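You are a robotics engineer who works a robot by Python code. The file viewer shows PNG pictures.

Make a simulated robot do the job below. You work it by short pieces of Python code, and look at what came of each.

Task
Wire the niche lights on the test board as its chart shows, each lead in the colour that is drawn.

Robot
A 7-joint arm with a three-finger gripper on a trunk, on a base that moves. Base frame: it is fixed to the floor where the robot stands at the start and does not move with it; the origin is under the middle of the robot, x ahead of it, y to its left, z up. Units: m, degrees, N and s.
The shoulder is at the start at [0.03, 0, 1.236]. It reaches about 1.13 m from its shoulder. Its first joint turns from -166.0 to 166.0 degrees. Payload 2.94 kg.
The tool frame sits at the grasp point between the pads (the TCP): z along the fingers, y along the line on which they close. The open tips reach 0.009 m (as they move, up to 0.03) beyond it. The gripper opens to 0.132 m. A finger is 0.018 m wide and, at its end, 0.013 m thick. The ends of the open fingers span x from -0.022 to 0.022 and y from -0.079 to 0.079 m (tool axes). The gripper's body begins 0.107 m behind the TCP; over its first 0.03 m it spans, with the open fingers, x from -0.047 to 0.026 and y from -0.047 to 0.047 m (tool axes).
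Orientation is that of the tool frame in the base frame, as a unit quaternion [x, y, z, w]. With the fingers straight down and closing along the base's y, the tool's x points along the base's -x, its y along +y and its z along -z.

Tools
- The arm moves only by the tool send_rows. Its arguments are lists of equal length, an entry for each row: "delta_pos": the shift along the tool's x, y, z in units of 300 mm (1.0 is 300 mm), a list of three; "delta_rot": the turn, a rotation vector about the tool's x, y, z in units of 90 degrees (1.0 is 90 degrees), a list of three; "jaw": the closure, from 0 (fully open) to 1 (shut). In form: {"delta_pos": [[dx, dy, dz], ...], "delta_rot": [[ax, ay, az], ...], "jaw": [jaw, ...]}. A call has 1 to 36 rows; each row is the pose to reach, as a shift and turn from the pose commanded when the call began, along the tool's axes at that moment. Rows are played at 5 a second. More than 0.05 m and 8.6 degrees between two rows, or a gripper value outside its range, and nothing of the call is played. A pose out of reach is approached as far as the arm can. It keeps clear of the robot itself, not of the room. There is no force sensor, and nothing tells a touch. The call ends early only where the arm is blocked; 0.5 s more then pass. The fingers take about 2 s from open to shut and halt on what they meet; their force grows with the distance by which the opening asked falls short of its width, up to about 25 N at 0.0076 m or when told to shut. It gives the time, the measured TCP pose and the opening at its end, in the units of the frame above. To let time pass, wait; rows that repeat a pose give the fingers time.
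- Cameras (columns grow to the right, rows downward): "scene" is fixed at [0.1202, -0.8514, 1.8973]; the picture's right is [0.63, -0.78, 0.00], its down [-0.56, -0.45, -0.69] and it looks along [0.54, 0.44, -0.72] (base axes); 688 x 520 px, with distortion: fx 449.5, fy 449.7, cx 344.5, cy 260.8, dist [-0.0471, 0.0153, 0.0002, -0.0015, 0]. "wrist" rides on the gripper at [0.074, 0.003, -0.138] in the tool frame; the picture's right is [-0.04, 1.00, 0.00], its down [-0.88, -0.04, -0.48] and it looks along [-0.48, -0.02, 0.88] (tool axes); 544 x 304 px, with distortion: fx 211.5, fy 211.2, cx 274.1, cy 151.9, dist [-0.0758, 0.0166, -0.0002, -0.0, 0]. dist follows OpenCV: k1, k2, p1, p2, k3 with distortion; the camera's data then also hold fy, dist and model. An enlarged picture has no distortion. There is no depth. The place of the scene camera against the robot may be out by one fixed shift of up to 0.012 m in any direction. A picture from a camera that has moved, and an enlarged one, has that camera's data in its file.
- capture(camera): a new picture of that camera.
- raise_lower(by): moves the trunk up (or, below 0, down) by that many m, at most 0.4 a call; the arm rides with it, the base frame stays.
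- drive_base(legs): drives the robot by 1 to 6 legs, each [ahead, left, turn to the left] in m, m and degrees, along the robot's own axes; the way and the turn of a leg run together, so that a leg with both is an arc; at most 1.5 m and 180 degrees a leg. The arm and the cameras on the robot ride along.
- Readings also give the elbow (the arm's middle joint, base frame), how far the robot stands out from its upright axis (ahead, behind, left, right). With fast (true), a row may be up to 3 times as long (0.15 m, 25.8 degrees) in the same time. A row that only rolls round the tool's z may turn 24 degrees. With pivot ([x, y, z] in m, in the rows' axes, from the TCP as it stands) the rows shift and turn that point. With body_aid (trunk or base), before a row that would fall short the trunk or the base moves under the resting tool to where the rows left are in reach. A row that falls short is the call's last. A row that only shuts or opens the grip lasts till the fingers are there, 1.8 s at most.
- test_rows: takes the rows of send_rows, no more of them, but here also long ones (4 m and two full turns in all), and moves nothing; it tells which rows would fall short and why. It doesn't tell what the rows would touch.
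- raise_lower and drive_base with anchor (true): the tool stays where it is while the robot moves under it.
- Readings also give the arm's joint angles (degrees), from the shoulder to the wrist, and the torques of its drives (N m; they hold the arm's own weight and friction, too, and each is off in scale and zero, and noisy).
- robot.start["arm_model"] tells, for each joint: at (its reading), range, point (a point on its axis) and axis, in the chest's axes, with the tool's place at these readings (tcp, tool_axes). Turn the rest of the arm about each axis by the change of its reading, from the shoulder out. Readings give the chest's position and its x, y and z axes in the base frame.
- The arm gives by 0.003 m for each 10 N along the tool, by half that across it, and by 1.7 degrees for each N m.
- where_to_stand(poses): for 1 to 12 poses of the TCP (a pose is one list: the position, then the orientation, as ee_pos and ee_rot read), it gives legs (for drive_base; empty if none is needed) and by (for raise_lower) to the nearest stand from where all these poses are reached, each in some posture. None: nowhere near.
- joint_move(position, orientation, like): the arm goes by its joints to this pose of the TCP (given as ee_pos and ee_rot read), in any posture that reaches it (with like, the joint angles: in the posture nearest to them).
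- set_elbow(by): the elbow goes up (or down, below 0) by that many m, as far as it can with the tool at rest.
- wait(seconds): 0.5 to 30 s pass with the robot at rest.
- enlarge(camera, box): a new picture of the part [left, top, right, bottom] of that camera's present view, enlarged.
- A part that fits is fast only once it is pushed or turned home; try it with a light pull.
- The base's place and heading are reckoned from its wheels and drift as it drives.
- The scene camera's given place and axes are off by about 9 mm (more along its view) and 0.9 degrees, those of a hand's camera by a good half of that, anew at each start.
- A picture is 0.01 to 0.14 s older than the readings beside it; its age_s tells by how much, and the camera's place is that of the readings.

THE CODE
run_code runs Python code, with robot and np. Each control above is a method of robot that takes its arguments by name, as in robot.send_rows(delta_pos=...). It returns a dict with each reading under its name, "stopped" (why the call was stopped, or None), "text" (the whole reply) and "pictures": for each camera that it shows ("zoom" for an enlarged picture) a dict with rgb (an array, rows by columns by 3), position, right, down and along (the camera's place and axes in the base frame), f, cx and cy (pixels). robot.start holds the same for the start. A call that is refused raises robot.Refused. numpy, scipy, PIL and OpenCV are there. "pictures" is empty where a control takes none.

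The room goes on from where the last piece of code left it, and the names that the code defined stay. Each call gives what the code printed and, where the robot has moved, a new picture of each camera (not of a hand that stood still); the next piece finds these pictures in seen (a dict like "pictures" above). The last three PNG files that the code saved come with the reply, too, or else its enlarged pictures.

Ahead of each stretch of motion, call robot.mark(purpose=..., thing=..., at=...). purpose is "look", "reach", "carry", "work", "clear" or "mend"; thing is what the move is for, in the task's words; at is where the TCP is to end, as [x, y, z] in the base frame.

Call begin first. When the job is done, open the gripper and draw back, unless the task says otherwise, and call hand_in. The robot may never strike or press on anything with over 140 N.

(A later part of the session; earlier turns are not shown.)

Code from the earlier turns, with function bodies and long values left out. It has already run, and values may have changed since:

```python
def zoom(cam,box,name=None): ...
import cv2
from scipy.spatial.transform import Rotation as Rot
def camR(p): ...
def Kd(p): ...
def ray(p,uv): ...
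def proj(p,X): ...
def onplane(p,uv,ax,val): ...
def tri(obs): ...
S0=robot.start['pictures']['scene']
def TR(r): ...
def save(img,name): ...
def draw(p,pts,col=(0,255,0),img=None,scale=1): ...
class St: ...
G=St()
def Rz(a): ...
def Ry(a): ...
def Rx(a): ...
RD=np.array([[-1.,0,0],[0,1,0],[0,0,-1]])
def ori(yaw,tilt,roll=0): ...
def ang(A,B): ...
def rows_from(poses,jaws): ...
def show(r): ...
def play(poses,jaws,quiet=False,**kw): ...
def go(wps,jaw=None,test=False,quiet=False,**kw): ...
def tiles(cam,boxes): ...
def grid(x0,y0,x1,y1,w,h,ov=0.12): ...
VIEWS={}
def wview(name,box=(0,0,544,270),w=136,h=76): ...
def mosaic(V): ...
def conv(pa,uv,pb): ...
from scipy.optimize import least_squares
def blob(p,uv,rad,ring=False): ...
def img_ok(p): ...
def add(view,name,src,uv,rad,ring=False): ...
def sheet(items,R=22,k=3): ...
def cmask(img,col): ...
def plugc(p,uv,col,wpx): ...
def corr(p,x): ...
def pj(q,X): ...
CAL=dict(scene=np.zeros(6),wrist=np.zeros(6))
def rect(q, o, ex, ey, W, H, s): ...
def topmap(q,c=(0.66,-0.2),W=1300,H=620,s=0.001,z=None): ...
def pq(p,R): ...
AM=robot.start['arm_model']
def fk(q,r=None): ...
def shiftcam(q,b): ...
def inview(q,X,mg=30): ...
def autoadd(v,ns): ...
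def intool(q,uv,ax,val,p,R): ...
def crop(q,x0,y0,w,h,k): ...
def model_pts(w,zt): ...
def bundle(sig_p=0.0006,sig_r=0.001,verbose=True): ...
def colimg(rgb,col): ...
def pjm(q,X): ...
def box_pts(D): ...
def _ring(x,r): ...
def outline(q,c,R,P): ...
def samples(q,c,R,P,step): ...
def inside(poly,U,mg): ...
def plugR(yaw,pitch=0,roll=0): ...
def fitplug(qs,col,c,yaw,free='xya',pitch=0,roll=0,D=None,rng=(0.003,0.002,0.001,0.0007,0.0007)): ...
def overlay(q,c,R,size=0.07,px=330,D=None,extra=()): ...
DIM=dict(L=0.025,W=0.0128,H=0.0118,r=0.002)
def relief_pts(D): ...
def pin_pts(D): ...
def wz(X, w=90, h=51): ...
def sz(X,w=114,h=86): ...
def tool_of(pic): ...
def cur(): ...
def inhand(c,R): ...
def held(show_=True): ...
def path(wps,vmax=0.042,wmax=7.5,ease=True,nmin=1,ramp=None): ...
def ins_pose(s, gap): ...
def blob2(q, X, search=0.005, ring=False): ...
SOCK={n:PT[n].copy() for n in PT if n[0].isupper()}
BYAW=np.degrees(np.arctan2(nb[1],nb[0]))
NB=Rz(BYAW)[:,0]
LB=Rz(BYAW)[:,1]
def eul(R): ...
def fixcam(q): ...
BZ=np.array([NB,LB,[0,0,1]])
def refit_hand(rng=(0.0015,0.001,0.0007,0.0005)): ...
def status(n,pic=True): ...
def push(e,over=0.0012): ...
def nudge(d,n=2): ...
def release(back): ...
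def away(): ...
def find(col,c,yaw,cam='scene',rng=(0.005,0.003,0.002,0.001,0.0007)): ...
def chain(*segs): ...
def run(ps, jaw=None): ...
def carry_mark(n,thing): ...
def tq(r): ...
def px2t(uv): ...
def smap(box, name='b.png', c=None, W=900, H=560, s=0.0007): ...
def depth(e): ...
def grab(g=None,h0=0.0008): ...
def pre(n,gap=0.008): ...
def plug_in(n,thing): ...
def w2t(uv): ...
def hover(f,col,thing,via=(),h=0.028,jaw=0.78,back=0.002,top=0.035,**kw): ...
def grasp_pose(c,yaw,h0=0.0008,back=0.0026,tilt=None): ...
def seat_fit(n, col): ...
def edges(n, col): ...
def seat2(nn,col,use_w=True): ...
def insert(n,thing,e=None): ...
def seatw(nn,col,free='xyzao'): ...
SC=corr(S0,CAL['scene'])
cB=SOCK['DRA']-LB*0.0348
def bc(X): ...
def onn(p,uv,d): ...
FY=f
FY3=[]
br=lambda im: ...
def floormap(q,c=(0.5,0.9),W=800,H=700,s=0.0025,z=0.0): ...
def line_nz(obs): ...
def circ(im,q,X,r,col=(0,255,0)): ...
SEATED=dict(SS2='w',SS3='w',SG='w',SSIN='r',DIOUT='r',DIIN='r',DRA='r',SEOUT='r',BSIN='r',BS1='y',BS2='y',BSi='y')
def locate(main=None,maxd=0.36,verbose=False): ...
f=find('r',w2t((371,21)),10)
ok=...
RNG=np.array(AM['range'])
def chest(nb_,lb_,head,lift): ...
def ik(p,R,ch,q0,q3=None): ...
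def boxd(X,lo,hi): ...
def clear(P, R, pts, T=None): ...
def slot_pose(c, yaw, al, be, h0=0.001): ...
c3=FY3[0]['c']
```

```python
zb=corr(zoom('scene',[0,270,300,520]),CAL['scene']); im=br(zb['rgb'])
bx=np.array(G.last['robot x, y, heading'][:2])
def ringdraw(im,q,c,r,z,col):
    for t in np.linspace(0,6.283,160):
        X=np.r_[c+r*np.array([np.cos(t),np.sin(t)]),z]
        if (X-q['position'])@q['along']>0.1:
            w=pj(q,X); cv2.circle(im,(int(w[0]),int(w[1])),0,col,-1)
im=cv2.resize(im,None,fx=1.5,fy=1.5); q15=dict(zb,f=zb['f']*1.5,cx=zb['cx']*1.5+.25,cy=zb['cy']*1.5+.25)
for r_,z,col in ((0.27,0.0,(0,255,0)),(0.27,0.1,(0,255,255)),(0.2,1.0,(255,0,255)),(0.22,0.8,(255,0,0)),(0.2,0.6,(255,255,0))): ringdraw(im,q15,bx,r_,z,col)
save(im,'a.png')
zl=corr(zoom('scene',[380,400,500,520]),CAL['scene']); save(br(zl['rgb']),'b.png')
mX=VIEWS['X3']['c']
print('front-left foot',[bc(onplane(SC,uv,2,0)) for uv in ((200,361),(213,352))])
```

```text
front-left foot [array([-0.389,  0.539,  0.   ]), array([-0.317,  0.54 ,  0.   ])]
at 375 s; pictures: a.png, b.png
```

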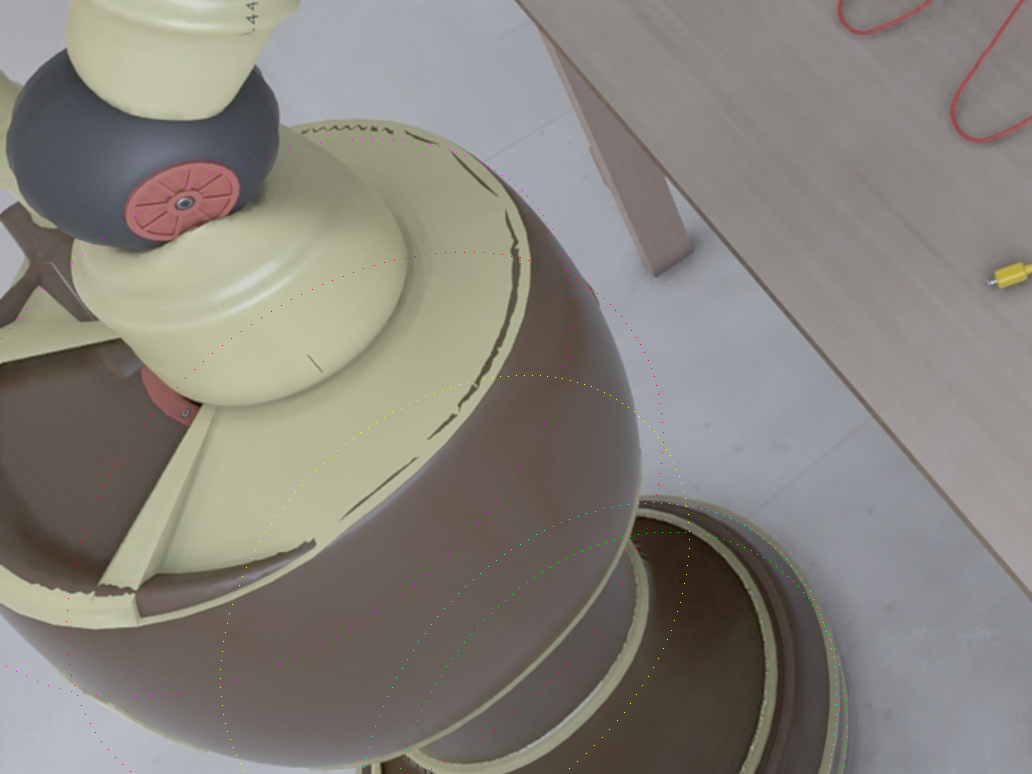

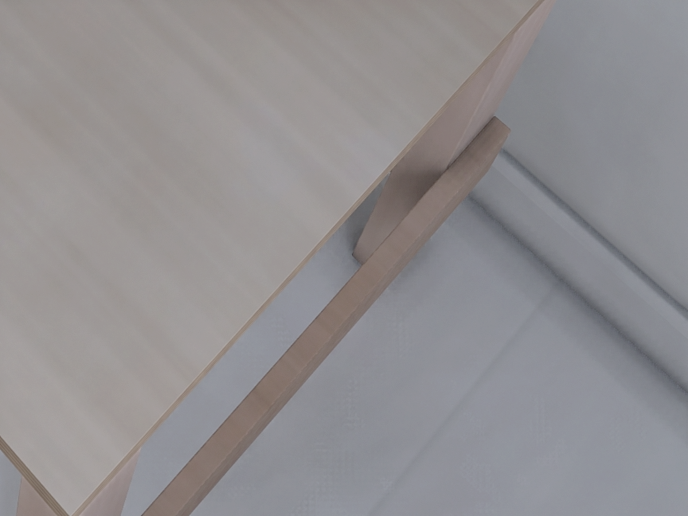

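```python
def onl(q,uv,l): o,v=ray(q,uv); return o+v*(l-(o-cB)@LB)/(v@LB)
print('rail',[bc(onl(zl,uv,-0.597)) for uv in ((510,130),(501,157),(190,512))],'inner top',bc(onl(zl,(496,116),-0.578)),'back foot',bc(onplane(zl,(353,256),2,0)))
for nb_,lb_,lift in ((-0.085,0.86,0.24),(-0.085,0.84,0.24),(-0.10,0.84,0.24),(-0.085,0.84,0.15)):
    ch=chest(nb_,lb_,-73,lift)
    for al in (15,20):
      for be in (0,-3):
       for q3 in (5,25):
        p,R=slot_pose(c3,76.7,al,be); q,err=ik(p,R,ch,[0,70,10,40,0,30,20],q3); P,Rr,pts=fk(q,ch); c_=clear(P,Rr,pts)
        print(nb_,lb_,lift,al,be,np.round(q),round(err,1),'fore',c_['fore'],'wr',c_['wrist'][:2],'hand',c_['hand'][:2])
```

```text
rail [array([ 0.096, -0.597,  0.415]), array([ 0.122, -0.597,  0.316]), array([-0.269, -0.597,  0.334])] inner top [ 0.123 -0.578  0.363] back foot [ 0.093 -0.531  0.   ]
-0.085 0.86 0.24 15 0 [  0.  90.   5.  43. -12.  29.  33.] 0.0 fore (6, 44, 170) wr (43, 39) hand (38, 38)
-0.085 0.86 0.24 15 0 [  0.  83.  25.  24. -10.  34.  31.] 0.0 fore (-5, 44, 149) wr (43, 39) hand (38, 38)
-0.085 0.86 0.24 15 -3 [ -1.  91.   5.  40. -16.  33.  37.] 0.0 fore (12, 29, 166) wr (52, 24) hand (45, 29)
-0.085 0.86 0.24 15 -3 [ -1.  85.  25.  20. -14.  38.  35.] 0.0 fore (1, 29, 142) wr (52, 24) hand (45, 29)
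-0.085 0.86 0.24 20 0 [ -1.  87.   5.  50. -23.  21.  45.] 0.0 fore (15, 41, 169) wr (45, 36) hand (39, 37)
-0.085 0.86 0.24 20 0 [ -1.  80.  25.  34. -20.  25.  41.] 0.0 fore (5, 41, 153) wr (45, 36) hand (39, 37)
-0.085 0.86 0.24 20 -3 [ -2.  88.   5.  48. -27.  24.  48.] 0.0 fore (22, 26, 166) wr (54, 21) hand (46, 28)
-0.085 0.86 0.24 20 -3 [ -2.  81.  25.  31. -24.  28.  44.] 0.0 fore (12, 26, 149) wr (54, 21) hand (46, 28)
-0.085 0.84 0.24 15 0 [ -0.  87.   5.  50. -14.  25.  36.] 0.0 fore (16, 44, 188) wr (43, 39) hand (38, 38)
-0.085 0.84 0.24 15 0 [ -0.  80.  25.  33. -12.  29.  34.] 0.0 fore (6, 44, 172) wr (43, 39) hand (38, 38)
-0.085 0.84 0.24 15 -3 [ -1.  88.   5.  48. -19.  29.  40.] 0.0 fore (22, 29, 185) wr (52, 24) hand (45, 29)
-0.085 0.84 0.24 15 -3 [ -1.  81.  25.  31. -17.  33.  38.] 0.0 fore (12, 29, 168) wr (52, 24) hand (45, 29)
-0.085 0.84 0.24 20 0 [ -1.  85.   5.  56. -28.  18.  50.] 0.0 fore (21, 41, 185) wr (45, 36) hand (39, 37)
-0.085 0.84 0.24 20 0 [ -1.  77.  25.  41. -24.  21.  46.] 0.0 fore (15, 41, 171) wr (45, 36) hand (39, 37)
-0.085 0.84 0.24 20 -3 [ -2.  85.   5.  54. -32.  21.  54.] 0.0 fore (30, 26, 182) wr (54, 21) hand (46, 28)
-0.085 0.84 0.24 20 -3 [ -2.  78.  25.  39. -28.  24.  49.] 0.0 fore (21, 26, 167) wr (54, 21) hand (46, 28)
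-0.1 0.84 0.24 15 0 [ -1.  87.   5.  48. -14.  26.  37.] 0.0 fore (11, 44, 185) wr (43, 39) hand (38, 38)
-0.1 0.84 0.24 15 0 [ -1.  80.  25.  31. -12.  30.  35.] 0.0 fore (0, 44, 168) wr (43, 39) hand (38, 38)
-0.1 0.84 0.24 15 -3 [ -2.  88.   5.  46. -18.  30.  41.] 0.0 fore (17, 29, 181) wr (52, 24) hand (45, 29)
-0.1 0.84 0.24 15 -3 [ -2.  82.  25.  28. -16.  34.  38.] 0.0 fore (6, 29, 163) wr (52, 24) hand (45, 29)
-0.1 0.84 0.24 20 0 [ -2.  85.   5.  55. -27.  19.  51.] 0.0 fore (18, 41, 181) wr (45, 36) hand (39, 37)
-0.1 0.84 0.24 20 0 [ -2.  78.  25.  39. -23.  22.  46.] 0.0 fore (10, 41, 167) wr (45, 36) hand (39, 37)
-0.1 0.84 0.24 20 -3 [ -3.  86.   5.  53. -31.  22.  54.] 0.0 fore (25, 26, 178) wr (54, 21) hand (46, 28)
-0.1 0.84 0.24 20 -3 [ -3.  79.  25.  37. -27.  26.  50.] 0.0 fore (16, 26, 163) wr (54, 21) hand (46, 28)
-0.085 0.84 0.15 15 0 [ -0.  75.   5.  61. -14.  26.  36.] 0.0 fore (15, 44, 187) wr (43, 39) hand (38, 38)
-0.085 0.84 0.15 15 0 [ -0.  67.  25.  46. -12.  29.  34.] 0.0 fore (7, 44, 173) wr (43, 39) hand (38, 38)
-0.085 0.84 0.15 15 -3 [ -1.  76.   5.  59. -19.  29.  40.] 0.0 fore (22, 29, 184) wr (52, 24) hand (45, 29)
-0.085 0.84 0.15 15 -3 [ -1.  68.  25.  44. -17.  32.  38.] 0.0 fore (14, 29, 171) wr (52, 24) hand (45, 29)
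-0.085 0.84 0.15 20 0 [ -1.  74.   5.  67. -27.  18.  49.] 0.0 fore (20, 41, 181) wr (45, 36) hand (39, 37)
-0.085 0.84 0.15 20 0 [ -1.  65.  25.  52. -23.  21.  45.] 0.0 fore (14, 41, 169) wr (45, 36) hand (39, 37)
-0.085 0.84 0.15 20 -3 [ -2.  74.   5.  65. -31.  22.  53.] 0.0 fore (28, 26, 179) wr (54, 21) hand (46, 28)
-0.085 0.84 0.15 20 -3 [ -2.  66.  25.  50. -28.  24.  49.] 0.0 fore (21, 26, 167) wr (54, 21) hand (46, 28)
at 375 s; pictures: none, as the robot has not moved
```

```python
release(0.0032)
print(edges('DRB','r'),edges('DRA','r'))
robot.mark(purpose='reach',thing='third yellow lead behind the board',at=slot_pose(c3,76.7,20,-3)[0].tolist())
r=run(path(away()+[([0.58,-0.20,1.24],ori(-22,18))]),jaw=0.82)
def sync(r): G.last=r; G.p,G.R=TR(r); print(r['stopped'],r['robot x, y, heading'],r['ee_pos'],r['joint angles'],r['stands out'],r['chest position'],r['trunk travel left (down, up)'])
sync(robot.raise_lower(by=0.19))
sync(robot.drive_base(legs=[[0.071,0.600,0],[0.054,0.457,-79.7]]))
b=G.last['robot x, y, heading']; print('base',bc(np.array([b[0],b[1],0])),b[2]-BYAW)
```

```text
[np.float64(-0.58), np.float64(-24.78)] [np.float64(-1.14), np.float64(-25.62)]
t 379.0 pos [0.5811, -0.2009, 1.242] w 0.024 q [2.3, -15.8, 25.6, 110.7, -9.2, 42.6, 25.6] stop None
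None [0.0774, -0.1547, 0.1] [0.5806, -0.2004, 1.4313] [2.4, -13.4, 21.0, 113.3, -9.2, 42.3, 25.7] [0.542, 0.291, 0.275, 0.27] [0.0796, -0.1521, 1.4285] [-0.494, 0.046]
None [0.4648, 0.7622, -78.8] [0.5207, 0.2544, 1.4321] [2.4, -13.4, 20.9, 113.3, -9.2, 42.3, 25.7] [0.543, 0.284, 0.275, 0.27] [0.4693, 0.7563, 1.4292] [-0.493, 0.047]
base [-0.481  0.93   0.   ] -72.14786106220409
at 389 s; pictures: scene, wrist, 1270_zoom.png, 1271_zoom.png, 1272_zoom.png
```

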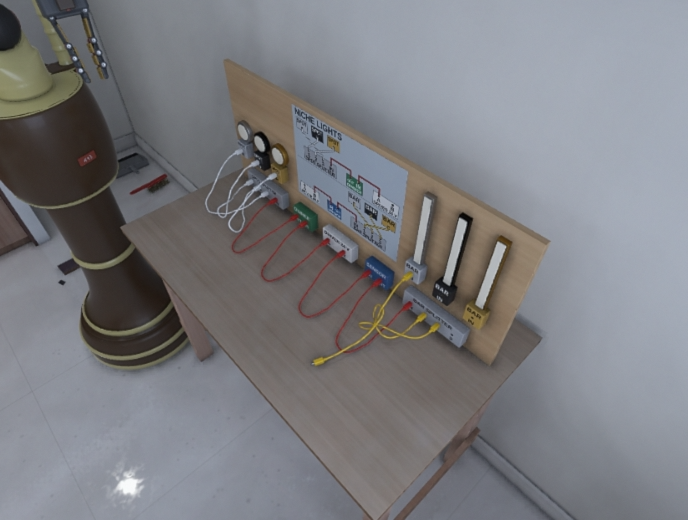

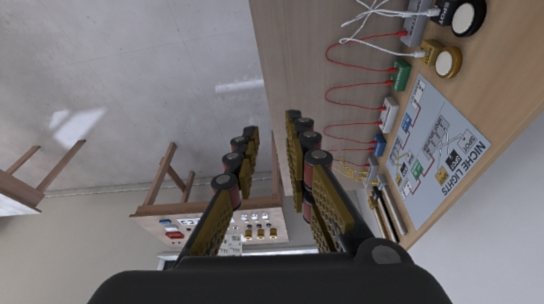

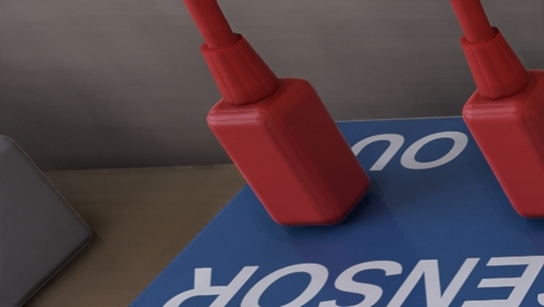

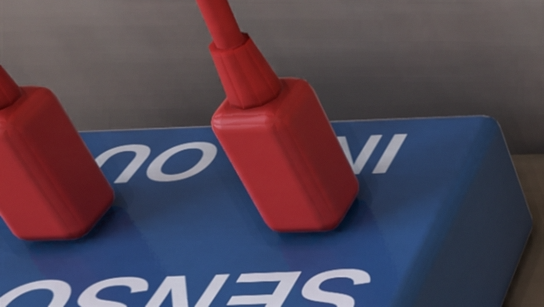

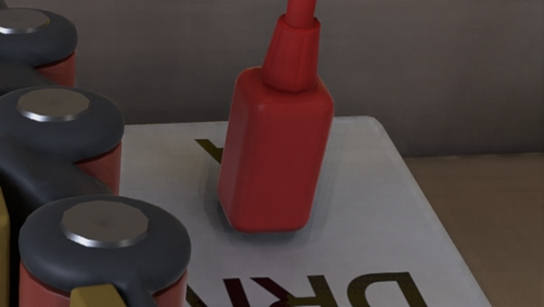

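```python
def bw(n_,l_,z): return cB+NB*n_+LB*l_+[0,0,z]
wview('X6',box=(240,0,544,260),w=110,h=62); m6=corr(mosaic(VIEWS['X6']),CAL['wrist'])
LM={n:SOCK[n]-NB*0.0129 for n in SEATED}; LM.update({n:SOCK[n] for n in ('BK','BG','BS3')}); LM['topR']=bw(0.032,-0.546,1.287)
im=br(m6['rgb']); 
for n,X in LM.items():
    u=pj(m6,X); cv2.drawMarker(im,(int(u[0]),int(u[1])),(0,255,0),0,7,1)
print(im.shape); save(im[:1000,450:1400],'a.png')
```

```text
(1266, 1478, 3)
at 389 s; pictures: a.png
```

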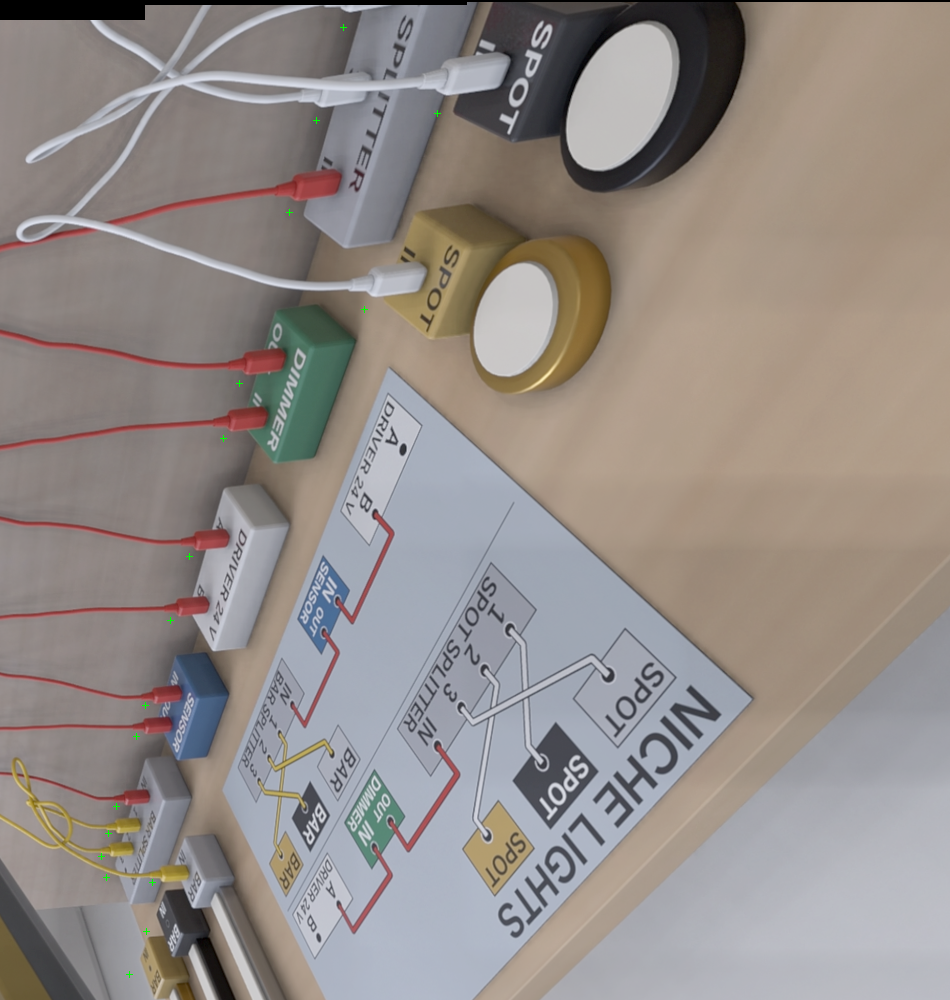

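```python
def reframe(obs,verbose=True):
    # obs: (camera, uv, model point). Finds the planar shift that puts the model where the camera sees it, and applies it
    global cB,NB,LB,BZ,BYAW,c3,SC
    piv=np.mean([X for _,_,X in obs],0)
    def T(X,x): return Rz(np.degrees(x[2]))@(X-piv)+piv+[x[0],x[1],x[3]]
    def res(x): return np.r_[np.ravel([(pj(q,T(X,x))-u)*((X-q['position'])@q['along'])/q['f']*1000 for q,u,X in obs]),x[3]/0.001]
    s=least_squares(res,np.zeros(4),x_scale=0.001,loss='soft_l1'); x=s.x.copy()
    if verbose: print('shift',np.round(BZ@[x[0],x[1],x[3]]*1000,1),'deg %.2f'%np.degrees(x[2]),'rms %.2f'%np.sqrt(np.mean(s.fun**2)))
    x[3]=0; Rr=Rz(np.degrees(x[2]))
    for n in SOCK: SOCK[n]=T(SOCK[n],x)
    cB=T(cB,x); cB[2]=0; BYAW+=np.degrees(x[2]); NB=Rz(BYAW)[:,0]; LB=Rz(BYAW)[:,1]; BZ=np.array([NB,LB,[0,0,1]])
    for f_ in FY3+[FY]: f_['c']=T(f_['c'],x); f_['yaw']+=np.degrees(x[2])
    c3=FY3[0]['c']
    sc=corr(S0,CAL['scene']); pos=T(sc['position'],x); Rn=Rr@camR(sc); R0_=camR(S0)
    CAL['scene']=np.r_[R0_.T@(pos-S0['position']),Rot.from_matrix(R0_.T@Rn).as_rotvec()]; SC=corr(S0,CAL['scene'])
    b=G.last['robot x, y, heading']; print('base',bc(np.array([b[0],b[1],0])),'heading %.1f'%(b[2]-BYAW))
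pts6=dict(SSIN=(317,185),SS3=(345,88),SG=(397,279),SK=(476,73),DIOUT=(264,362),DIIN=(247,419),DRA=(212,539),DRB=(192,606),SEIN=(166,694),SEOUT=(157,725),BSIN=(136,797),BS1=(128,826),BS2=(122,849),BSi=(174,874),BG=(150,970))
reframe([(m6,np.array(u)+[450,0],LM[n]) for n,u in pts6.items()])
def leg_to(n_,l_,head=None):
    b=G.last['robot x, y, heading']; d=Rz(b[2]).T@(bw(n_,l_,0)-[b[0],b[1],0]); return [float(d[0]),float(d[1]),0.0]
print(leg_to(-0.14,0.89))
```

```text
shift [14.3 15.5  2. ] deg 0.64 rms 0.67
base [-0.485  0.919  0.   ] heading -72.8
[0.12998749089164227, 0.3204747085446938, 0.0]
at 389 s; pictures: none, as the robot has not moved
```

```python
robot.mark(purpose='reach',thing='third yellow lead behind the board',at=slot_pose(c3,FY3[0]['yaw'],20,-3)[0].tolist())
sync(robot.drive_base(legs=[leg_to(-0.091,0.845)]))
b=G.last['robot x, y, heading']; print('base',bc(np.array([b[0],b[1],0])),b[2]-BYAW)
wview('X7',box=(130,0,470,200),w=110,h=62); m7=corr(mosaic(VIEWS['X7']),CAL['wrist'])
LM={n:SOCK[n]-NB*0.0129 for n in SEATED}; LM.update(topR=bw(0.032,-0.546,1.287),topRb=bw(0.05,-0.546,1.287),y3b=FY3[0]['c'],y3a=FY3[1]['c'],y1=FY['c'])
im=br(m7['rgb']); 
for n,X in LM.items():
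    u=pj(m7,X); cv2.drawMarker(im,(int(u[0]),int(u[1])),(0,255,0),0,7,1)
print(im.shape); save(im[:1000,:1400],'a.png')
```

```text
None [0.8458, 0.6474, -78.7] [0.9039, 0.1424, 1.431] [2.3, -13.5, 20.9, 113.3, -9.3, 42.4, 25.7] [0.543, 0.298, 0.276, 0.27] [0.8508, 0.6433, 1.4294] [-0.493, 0.047]
base [-0.094  0.845  0.   ] -72.68734025452018
(1000, 1708, 3)
at 393 s; pictures: scene, wrist, a.png
```

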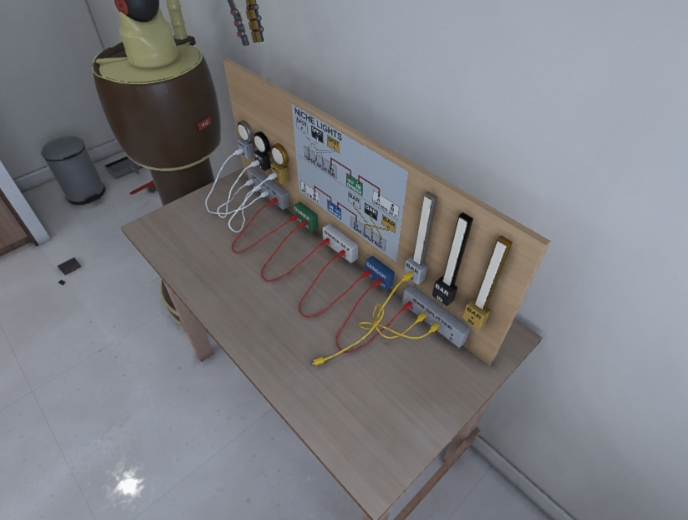

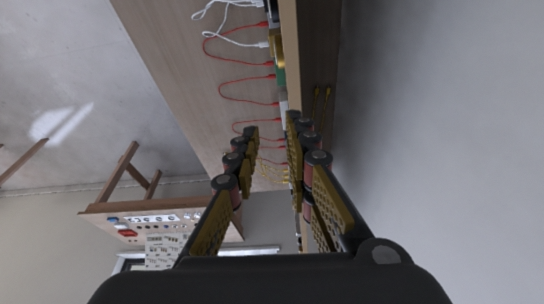

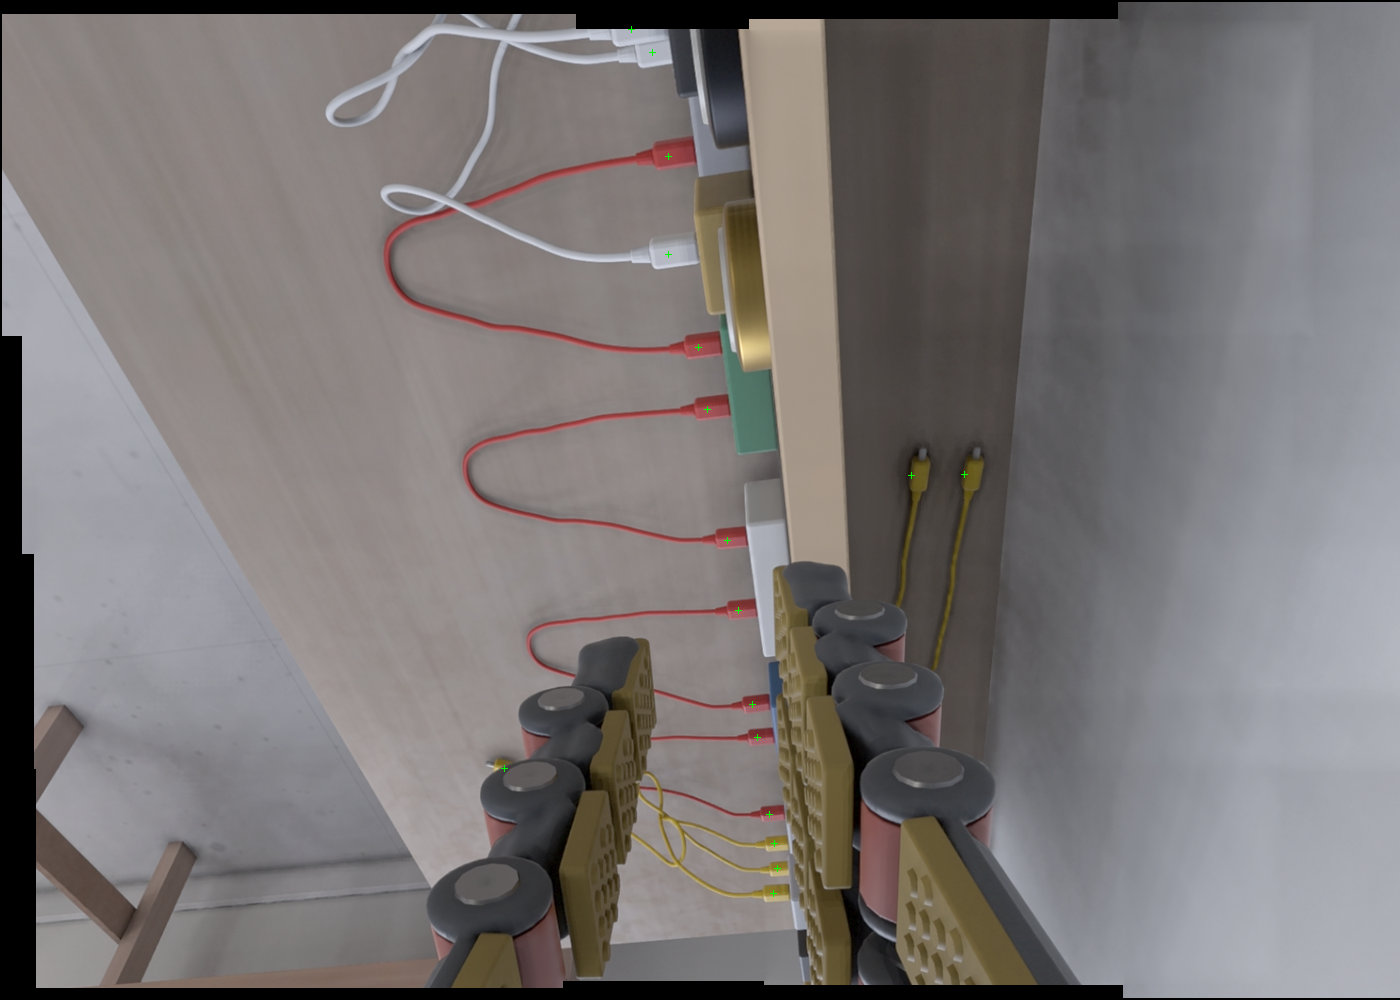

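```python
ob=[]
for n in ('SS3','SSIN','SG','DIOUT','DIIN','DRA','DRB','SEIN','SEOUT','BSIN','BS1','BS2','BSi'):
    f_=fitplug([m7],SEATED[n],LM[n]+NB*0.003,BYAW,'xya',rng=(0.003,0.002,0.001)); ob.append((m7,pj(m7,f_['c']),LM[n]))
reframe(ob)
for i in (0,1):
    q=wz(FY3[i]['c']); f_=fitplug([q],'y',FY3[i]['c']+NB*0.003,FY3[i]['yaw'],'xya',rng=(0.003,0.002,0.001)); FY3[i]=f_; print(bc(f_['c']),f_['yaw']-BYAW,f_['err'])
c3=FY3[0]['c']
print('board top back edge',bc(onplane(m7,(826,30),2,1.287)),bc(onplane(m7,(848,550),2,1.287)),'front',bc(onplane(m7,(742,30),2,1.287)),'table back edge',bc(onplane(m7,(1047,40),2,0.8495)),bc(onplane(m7,(1000,600),2,0.8495)))
ims=[]
for n in ('SSIN','SG','DIOUT','DIIN','DRA','DRB','SEIN','SEOUT'):
    X=SOCK[n]-NB*0.0129; q=wz(X,70,40); f_=fitplug([q],SEATED[n],X,BYAW,'xya',rng=(0.002,0.001,0.0007))
    print(n,np.round(BZ@(f_['c']-X)*1000,2),round(f_['err'],2)); ims.append(br(rect(q,X,NB,-LB,280,150,0.0002)))
save(np.vstack([np.hstack(ims[:4]),np.hstack(ims[4:])]),'a.png')
```

```text
shift [ 3.   1.5 -0. ] deg -0.09 rms 0.48
base [-0.098  0.843  0.   ] heading -72.6
[0.138 0.041 0.856] 83.6826458841803 0.20581549001026622
[0.18  0.036 0.856] 83.57786001944382 0.18720674974786372
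board top back edge [0.048 0.417 1.287] [0.048 0.283 1.287] front [0.031 0.42  1.287] table back edge [0.209 0.313 0.85 ] [ 0.213 -0.1    0.85 ]
SSIN [-0.11 -0.26  0.  ] 0.05
SG [0.11 0.27 0.  ] 0.05
DIOUT [-0.06 -0.01  0.  ] 0.07
DIIN [0.21 0.14 0.  ] 0.06
DRA [-0.03  0.59  0.  ] 0.03
DRB [0.01 0.27 0.  ] 0.1
SEIN [ 0.43 -0.75  0.  ] 0.14
SEOUT [ 0.46 -0.01  0.  ] 0.14
at 393 s; pictures: a.png
```

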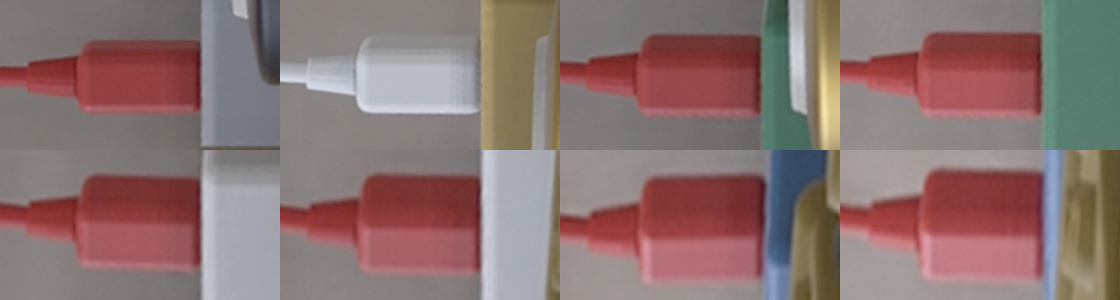

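```python
AL,BE=20,-3.5
gp,gR=slot_pose(c3,FY3[0]['yaw'],AL,BE)
WPS=[(bw(0.135,0.23,1.40),gR),(bw(0.139,0.15,1.24),gR),(gp+LB*0.03+[0,0,0.14],gR),(gp+[0,0,0.035],gR),(gp,gR)]
ps=path(WPS,vmax=0.03)
for q3 in (5,25):
    q=np.array(G.last['joint angles']); out=[]
    for i,(p,R) in enumerate(ps):
        q,err=ik(p,R,G.last,q,q3); P,Rr,pts=fk(q,G.last); c_=clear(P,Rr,pts)
        if i%3==0 or i==len(ps)-1: print(q3,i,bc(p),np.round(q),round(err,1),'board',min(v[0] for v in c_.values()),'wall',min(v[1] for v in c_.values()),'brace',min(v[2] for v in c_.values()))
r=go(WPS,test=True,vmax=0.03)
```

```text
5 0 [0.025 0.338 1.43 ] [  1.  -3.   5. 121. -11.  40.  28.] 0.0 board 162 wall 148 brace 282
5 3 [0.091 0.28  1.417] [ -5.   7.   5. 111. -16.  42.  39.] 0.0 board 150 wall 74 brace 288
5 6 [0.136 0.218 1.384] [ -8.  18.   5. 101. -20.  42.  44.] 0.0 board 128 wall 21 brace 286
5 9 [0.138 0.178 1.305] [ -7.  27.   5.  98. -22.  35.  47.] 0.0 board 65 wall 19 brace 229
5 12 [0.139 0.144 1.223] [ -5.  37.   5.  94. -26.  30.  49.] 0.0 board 49 wall 18 brace 190
5 15 [0.14  0.113 1.14 ] [ -4.  47.   5.  89. -29.  26.  53.] 0.0 board 50 wall 17 brace 184
5 18 [0.141 0.085 1.056] [ -4.  58.   5.  81. -32.  23.  55.] 0.0 board 50 wall 17 brace 188
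5 21 [0.141 0.057 0.972] [ -3.  69.   5.  70. -32.  23.  54.] 0.0 board 50 wall 16 brace 216
5 24 [0.141 0.045 0.895] [ -3.  79.   5.  60. -32.  23.  54.] 0.0 board 35 wall 16 brace 183
5 25 [0.141 0.045 0.887] [ -3.  80.   5.  59. -32.  22.  54.] 0.0 board 30 wall 16 brace 177
25 0 [0.025 0.338 1.43 ] [  1. -14.  25. 109. -10.  43.  27.] 0.0 board 162 wall 148 brace 282
25 3 [0.091 0.28  1.417] [ -5.  -3.  25.  99. -15.  44.  38.] 0.0 board 150 wall 74 brace 288
25 6 [0.136 0.218 1.384] [ -8.   8.  25.  89. -19.  44.  43.] 0.0 board 128 wall 21 brace 286
25 9 [0.138 0.178 1.305] [ -7.  17.  25.  86. -21.  38.  45.] 0.0 board 65 wall 19 brace 229
25 12 [0.139 0.144 1.223] [ -5.  27.  25.  82. -24.  32.  48.] 0.0 board 49 wall 18 brace 190
25 15 [0.14  0.113 1.14 ] [ -4.  38.  25.  76. -27.  28.  50.] 0.0 board 50 wall 17 brace 184
25 18 [0.141 0.085 1.056] [ -4.  48.  25.  67. -29.  25.  52.] 0.0 board 50 wall 17 brace 188
25 21 [0.141 0.057 0.972] [ -3.  60.  25.  56. -29.  25.  51.] 0.0 board 50 wall 16 brace 216
25 24 [0.141 0.045 0.895] [ -3.  71.  25.  45. -28.  25.  50.] 0.0 board 27 wall 16 brace 168
25 25 [0.141 0.045 0.887] [ -3.  72.  25.  44. -28.  25.  50.] 0.0 board 22 wall 16 brace 162
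26 rows: every row is in reach
at 393 s; pictures: scene, wrist
```

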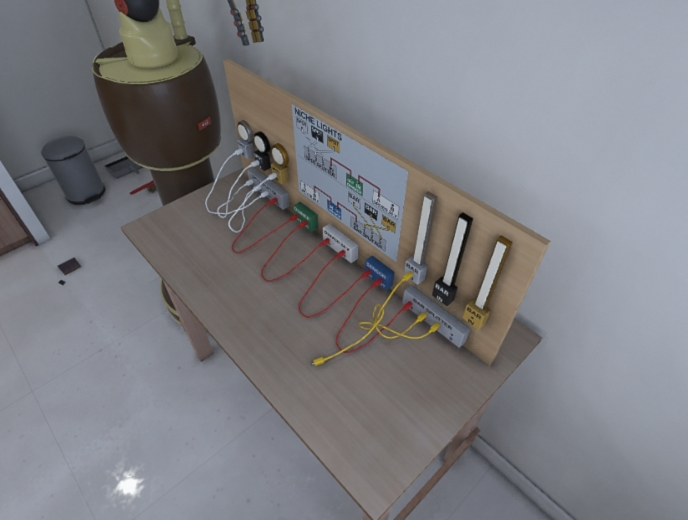

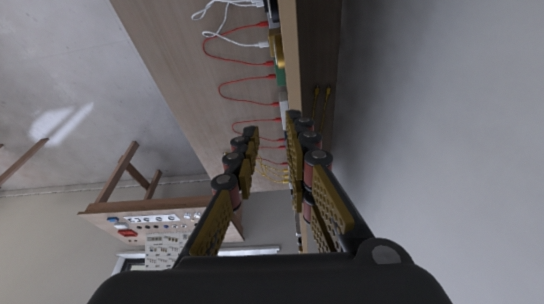

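```python
BE=-2.7
gp,gR=slot_pose(c3,FY3[0]['yaw'],AL,BE)
robot.mark(purpose='reach',thing='third yellow lead behind the board',at=gp.tolist())
def clr():
    P,Rr,pts=fk(G.last['joint angles'],G.last); print(bc(P),bc(cur()[0]),clear(P,Rr,pts))
r=go([(bw(0.118,0.23,1.40),gR),(bw(0.124,0.15,1.24),gR),(gp+LB*0.03-NB*0.012+[0,0,0.14],gR)],vmax=0.032,ramp=(2,3),jaw=0.79)
clr()
g=find('y',c3,FY3[0]['yaw'],'wrist'); print(bc(g['c']))
save(br(wz(c3,200,112)['rgb']),'a.png')
```

```text
t 397.2 pos [0.9887, -0.1398, 1.027] w 0.0276 q [-2.2, 48.8, 28.7, 64.4, -28.3, 23.2, 50.6] stop None
[0.128 0.076 1.03 ] [0.129 0.075 1.026] {'fore': (53, 37, 238), 'elbow': (156, 74, 282), 'upper': (220, 104, 335), 'wrist': (44, 32, 242), 'hand': (37, 38, 196)}
wrist y [ 0.9961 -0.1747  0.8555] yaw 77.1 err 0.05
[0.139 0.042 0.856]
at 397 s; pictures: scene, wrist, a.png
```

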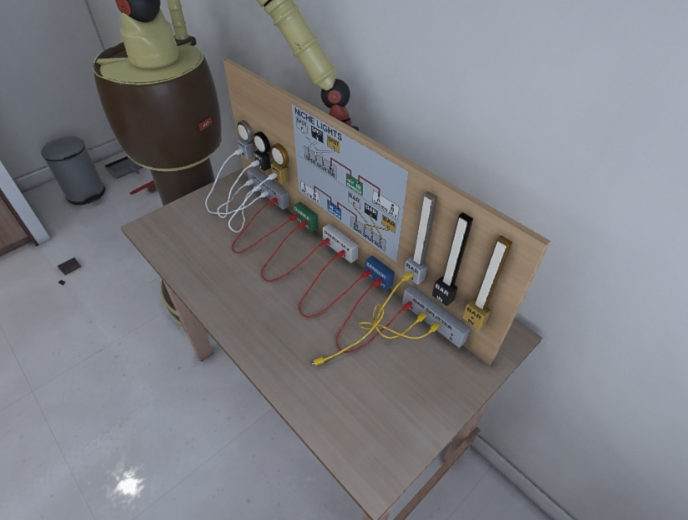

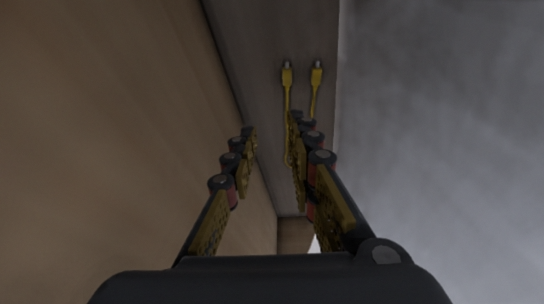

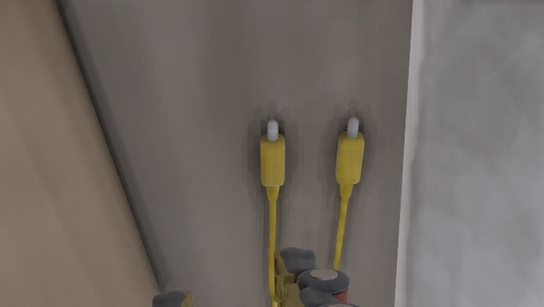

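```python
gp,gR=slot_pose(g['c'],g['yaw'],AL,BE); off=G.p-cur()[0]
r=go([(gp+off+LB*0.008-NB*0.003+[0,0,0.07],gR),(gp+off+[0,0,0.028],gR)],vmax=0.025,ramp=(2,3))
clr()
g=find('y',g['c'],g['yaw'],'wrist'); g2=fitplug([g['q']],'y',g['c'],g['yaw'],'xyzao',rng=(0.001,0.0007,0.0005)); print(bc(g['c']),g2['c'][2],g2['roll'],g2['err'])
gp,gR=slot_pose(g['c'],g['yaw'],AL,BE)
q,err=ik(gp,gR,G.last,np.array(G.last['joint angles']),G.last['joint angles'][2]+1); print(q,clear(*fk(q,G.last)))
ex=[gp+gR@np.array(v) for ww in (0.028,0.054) for v in model_pts(ww,0.03).values()]
save(overlay(wz(g['c'],150,84),g['c'],g['R'],px=600,size=0.11,extra=ex)[90:510],'a.png')
```

```text
t 399.2 pos [0.9972, -0.1705, 0.9157] w 0.0276 q [-2.4, 66.5, 25.1, 50.1, -28.0, 24.0, 50.9] stop None
[0.141 0.048 0.917] [0.14  0.045 0.915] {'fore': (38, 23, 192), 'elbow': (53, 60, 192), 'upper': (111, 91, 224), 'wrist': (57, 18, 252), 'hand': (50, 24, 225)}
wrist y [ 0.9957 -0.1761  0.8555] yaw 77.2 err 0.11
[0.139 0.041 0.856] 0.8543358983811856 -1.882069296815814 0.06040259987567893
[ -2.2406  70.1723  26.1     45.2306 -28.1198  23.7548  50.4894] {'fore': (23, 25, 171), 'elbow': (27, 62, 167), 'upper': (80, 92, 193), 'wrist': (56, 20, 254), 'hand': (49, 25, 228)}
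at 399 s; pictures: scene, wrist, a.png
```

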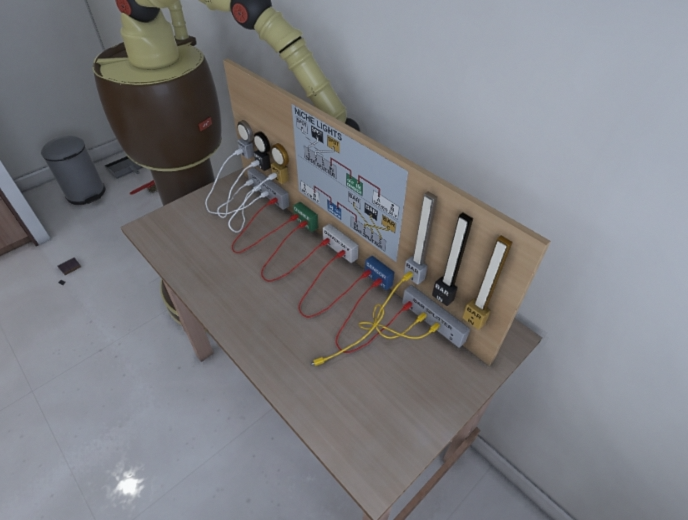

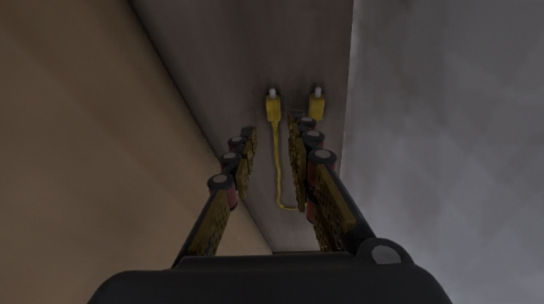

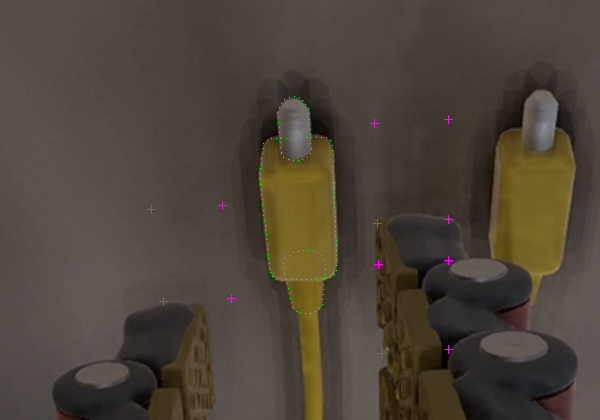

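```python
o=g['q']['position']; c=o+(g['c']-o)*(0.8547-o[2])/(g['c'][2]-o[2]); gp,gR=slot_pose(c,g['yaw'],AL,BE,h0=0.0005)
d=gp-cur()[0]; p0_=G.p.copy()
r=play([(p0_+np.r_[d[:2]*a,d[2]*b],gR) for a,b in ((0.6,0.25),(1,0.55),(1,0.8),(1,0.95),(1,1),(1,1))],[G.jaw]*5+[0.965]); clr()
p,R=cur(); q=wz(c); f_=fitplug([q],'y',c+(p-gp),g['yaw'],'xya',rng=(0.003,0.002,0.001,0.0007)); G.hc,G.hR=inhand(f_['c'],f_['R']); G.col='y'; print(G.hc,f_['err'],p-gp,r['joint torques'])
save(overlay(q,f_['c'],f_['R'],px=450,size=0.07),'a.png')
```

```text
t 401.2 pos [0.9983, -0.1737, 0.8843] w 0.0135 q [-2.3, 70.7, 24.4, 46.8, -28.3, 23.3, 51.2] stop None
[0.142 0.045 0.887] [0.141 0.044 0.886] {'fore': (25, 24, 172), 'elbow': (29, 61, 169), 'upper': (82, 91, 196), 'wrist': (57, 19, 254), 'hand': (50, 24, 228)}
[ 0.0066 -0.0001  0.0306] 0.08223481839922704 [ 0.0005  0.0002 -0.0001] [4.09, -39.97, -24.0, -11.59, -0.59, -0.55, 0.11]
at 401 s; pictures: scene, wrist, a.png
```

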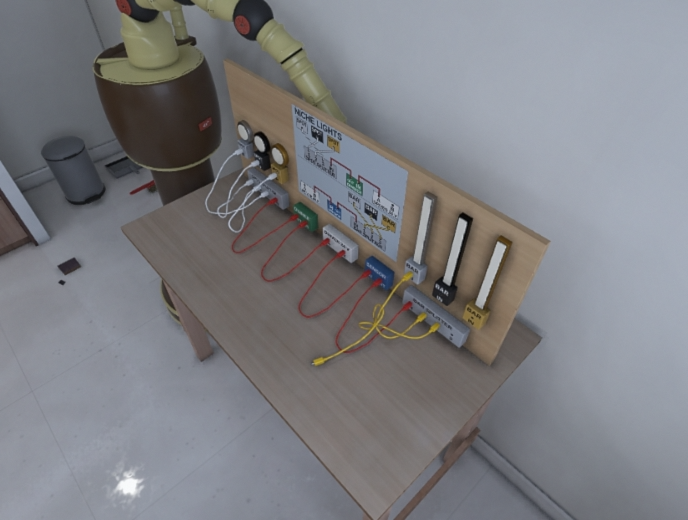

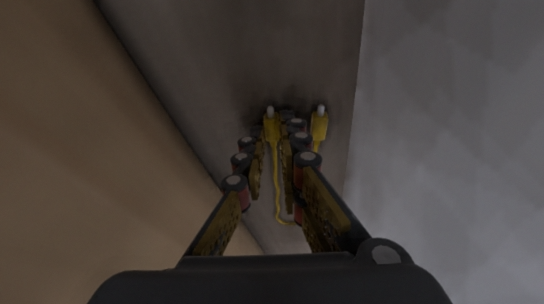

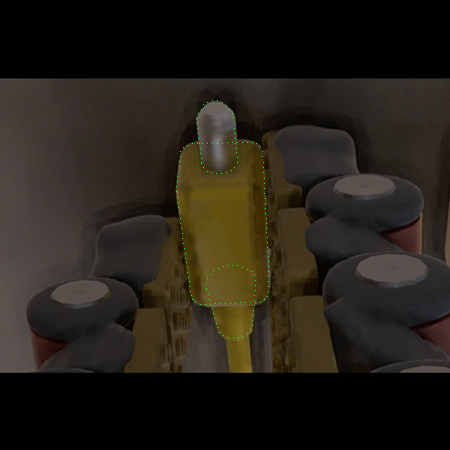

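```python
b=G.last['robot x, y, heading']; pT=np.array([b[0],b[1],0])+Rz(b[2])@[0.50,-0.08,1.84]; print(bc(pT))
W1_=[(G.p-NB*0.003+LB*0.006+[0,0,0.06],gR),(G.p+LB*0.025-NB*0.012+[0,0,0.15],gR),(bw(0.124,0.12,1.30),gR),(bw(0.124,0.20,1.60),gR),(bw(0.115,0.27,1.84),gR)]
ps=path(W1_,vmax=0.034,ramp=(3,5)); q=np.array(G.last['joint angles']); worst=[]
for i,(p,R) in enumerate(ps):
    q,err=ik(p,R,G.last,q,25 if p[2]<1.4 else 10); c_=clear(*fk(q,G.last)); worst.append((min(v[0] for v in c_.values()),min(v[1] for v in c_.values()),err))
print(len(ps),np.min(worst,0),np.max(worst,0)[2],np.round(q))
t=robot.test_rows(**rows_from(ps[1::2]+[ps[-1],(pT,gR)],[G.jaw]*(len(ps[1::2])+2))); print(t['text'])
if 'every row' in t['text'] and np.min(worst,0)[:2].min()>12:
    robot.mark(purpose='carry',thing='third yellow lead, out from behind the board',at=pT.tolist())
    r=run(ps)
```

```text
[-0.025  0.343  1.84 ]
33 [27. 20.  0.] 1.5716510154847787e-11 [ -8.  11.  10.  37. -13. 105.  27.]
every row is in reach
t 409.0 pos [0.9954, 0.0529, 1.8406] w 0.0135 q [-8.2, 18.4, -4.6, 45.5, -13.1, 104.4, 27.1] stop None
at 409 s; pictures: scene, wrist
```

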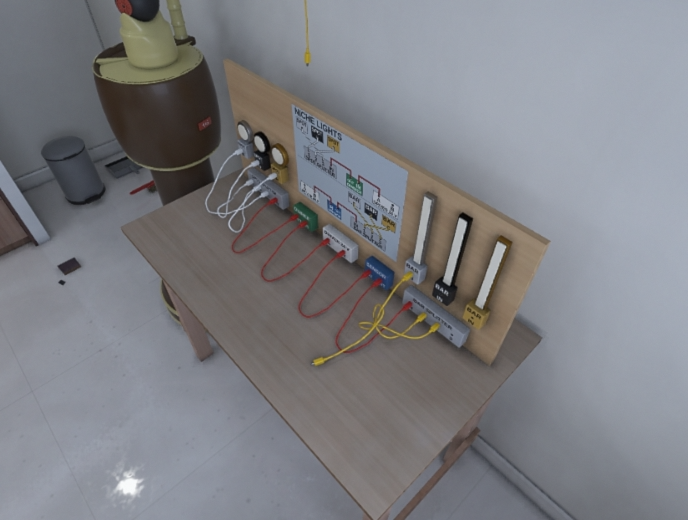

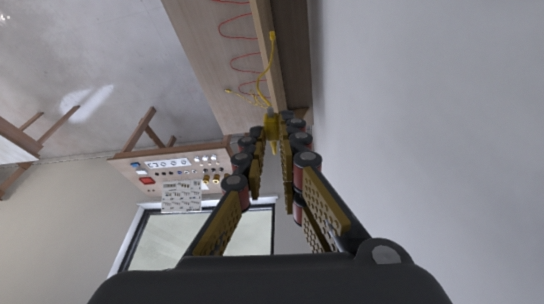

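```python
X,e_=tri([(corr(seen['scene'],CAL['scene']),(307,66)),(corr(seen['wrist'],CAL['wrist']),(272,34))]); print(bc(X),e_)
if X[2]>1.305:
    pT=np.array([b[0],b[1],0])+Rz(b[2])@[0.50,-0.12,1.84]
    robot.mark(purpose='carry',thing='third yellow lead to the front of the board',at=bw(-0.33,-0.33,0.886).tolist())
    r=go([(pT,gR)],vmax=0.025,ramp=(6.5,6.5))
    l1=leg_to(-0.50,0.935); h=b[2]-BYAW
    # arc round the corner, then along the table's front
    print(l1,h)
    sync(robot.drive_base(legs=[l1,[-0.054,-0.457,79.4],[-0.13,-0.88,0]]))
    b=G.last['robot x, y, heading']; print('base',bc(np.array([b[0],b[1],0])),b[2]-BYAW)
```

```text
[0.082 0.196 1.367] [0.0023, 0.0023]
t 413.9 pos [0.8243, 0.134, 1.8387] w 0.0135 q [11.6, -0.2, -0.7, 65.4, -6.8, 96.4, 10.5] stop None
[-0.20739866650395272, -0.3560288983721769, 0.0] -72.59967946391815
None [0.003, -0.4097, 0.5] [0.5043, -0.5329, 1.8383] [11.6, -0.1, -0.7, 65.3, -6.7, 96.4, 10.5] [0.534, 0.299, 0.271, 0.271] [0.0085, -0.4092, 1.4288] [-0.493, 0.047]
base [-0.824 -0.297  0.   ] 6.600320536081852
at 426 s; pictures: scene, wrist
```

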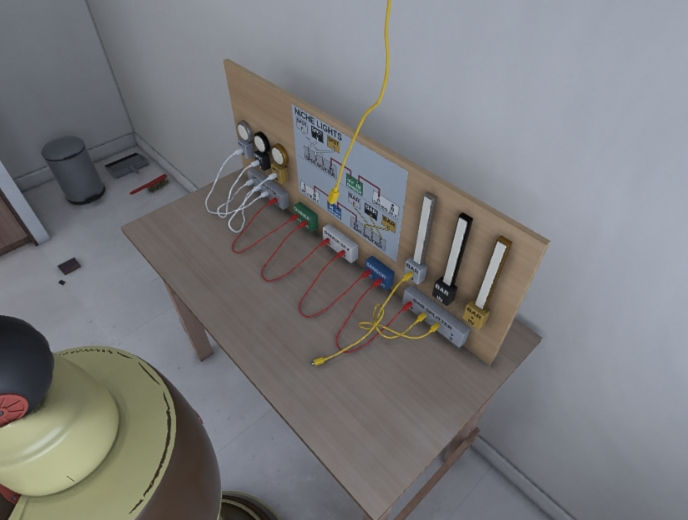

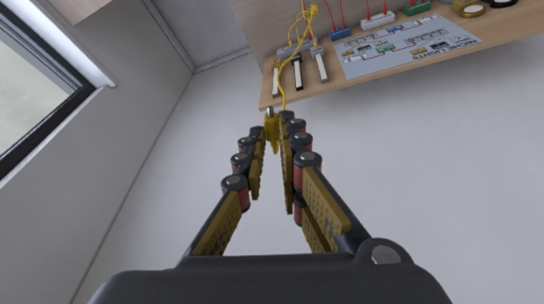

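```python
sync(robot.raise_lower(by=-0.19))
RB=lambda yaw: Rz(yaw)@Rx(BE)@Ry(-AL)@RD
r=go([(bw(-0.175,-0.46,1.41),RB(-15))],vmax=0.03,ramp=(6.5,6.5))
wview('X8',box=(190,0,544,150),w=110,h=62); m8=corr(mosaic(VIEWS['X8']),CAL['wrist'])
LM={n:SOCK[n]-NB*0.0129 for n in SEATED}; LM.update({n:SOCK[n] for n in ('BK','BG','BS3')})
im=br(m8['rgb']); 
for n,X in LM.items():
    u=pj(m8,X); cv2.drawMarker(im,(int(u[0]),int(u[1])),(0,255,0),0,7,1)
print(im.shape); save(im[:700,200:1600],'a.png')
```

```text
None [0.0031, -0.4093, 0.5] [0.5029, -0.5297, 1.6488] [11.6, -0.2, -0.6, 65.3, -6.7, 96.4, 10.5] [0.533, 0.299, 0.274, 0.271] [0.0079, -0.4067, 1.2383] [-0.303, 0.237]
t 436.9 pos [0.6308, -0.641, 1.409] w 0.0135 q [21.9, 5.0, 12.7, 77.8, 0.1, 64.0, -6.9] stop None
(744, 1726, 3)
at 437 s; pictures: scene, wrist, a.png
```

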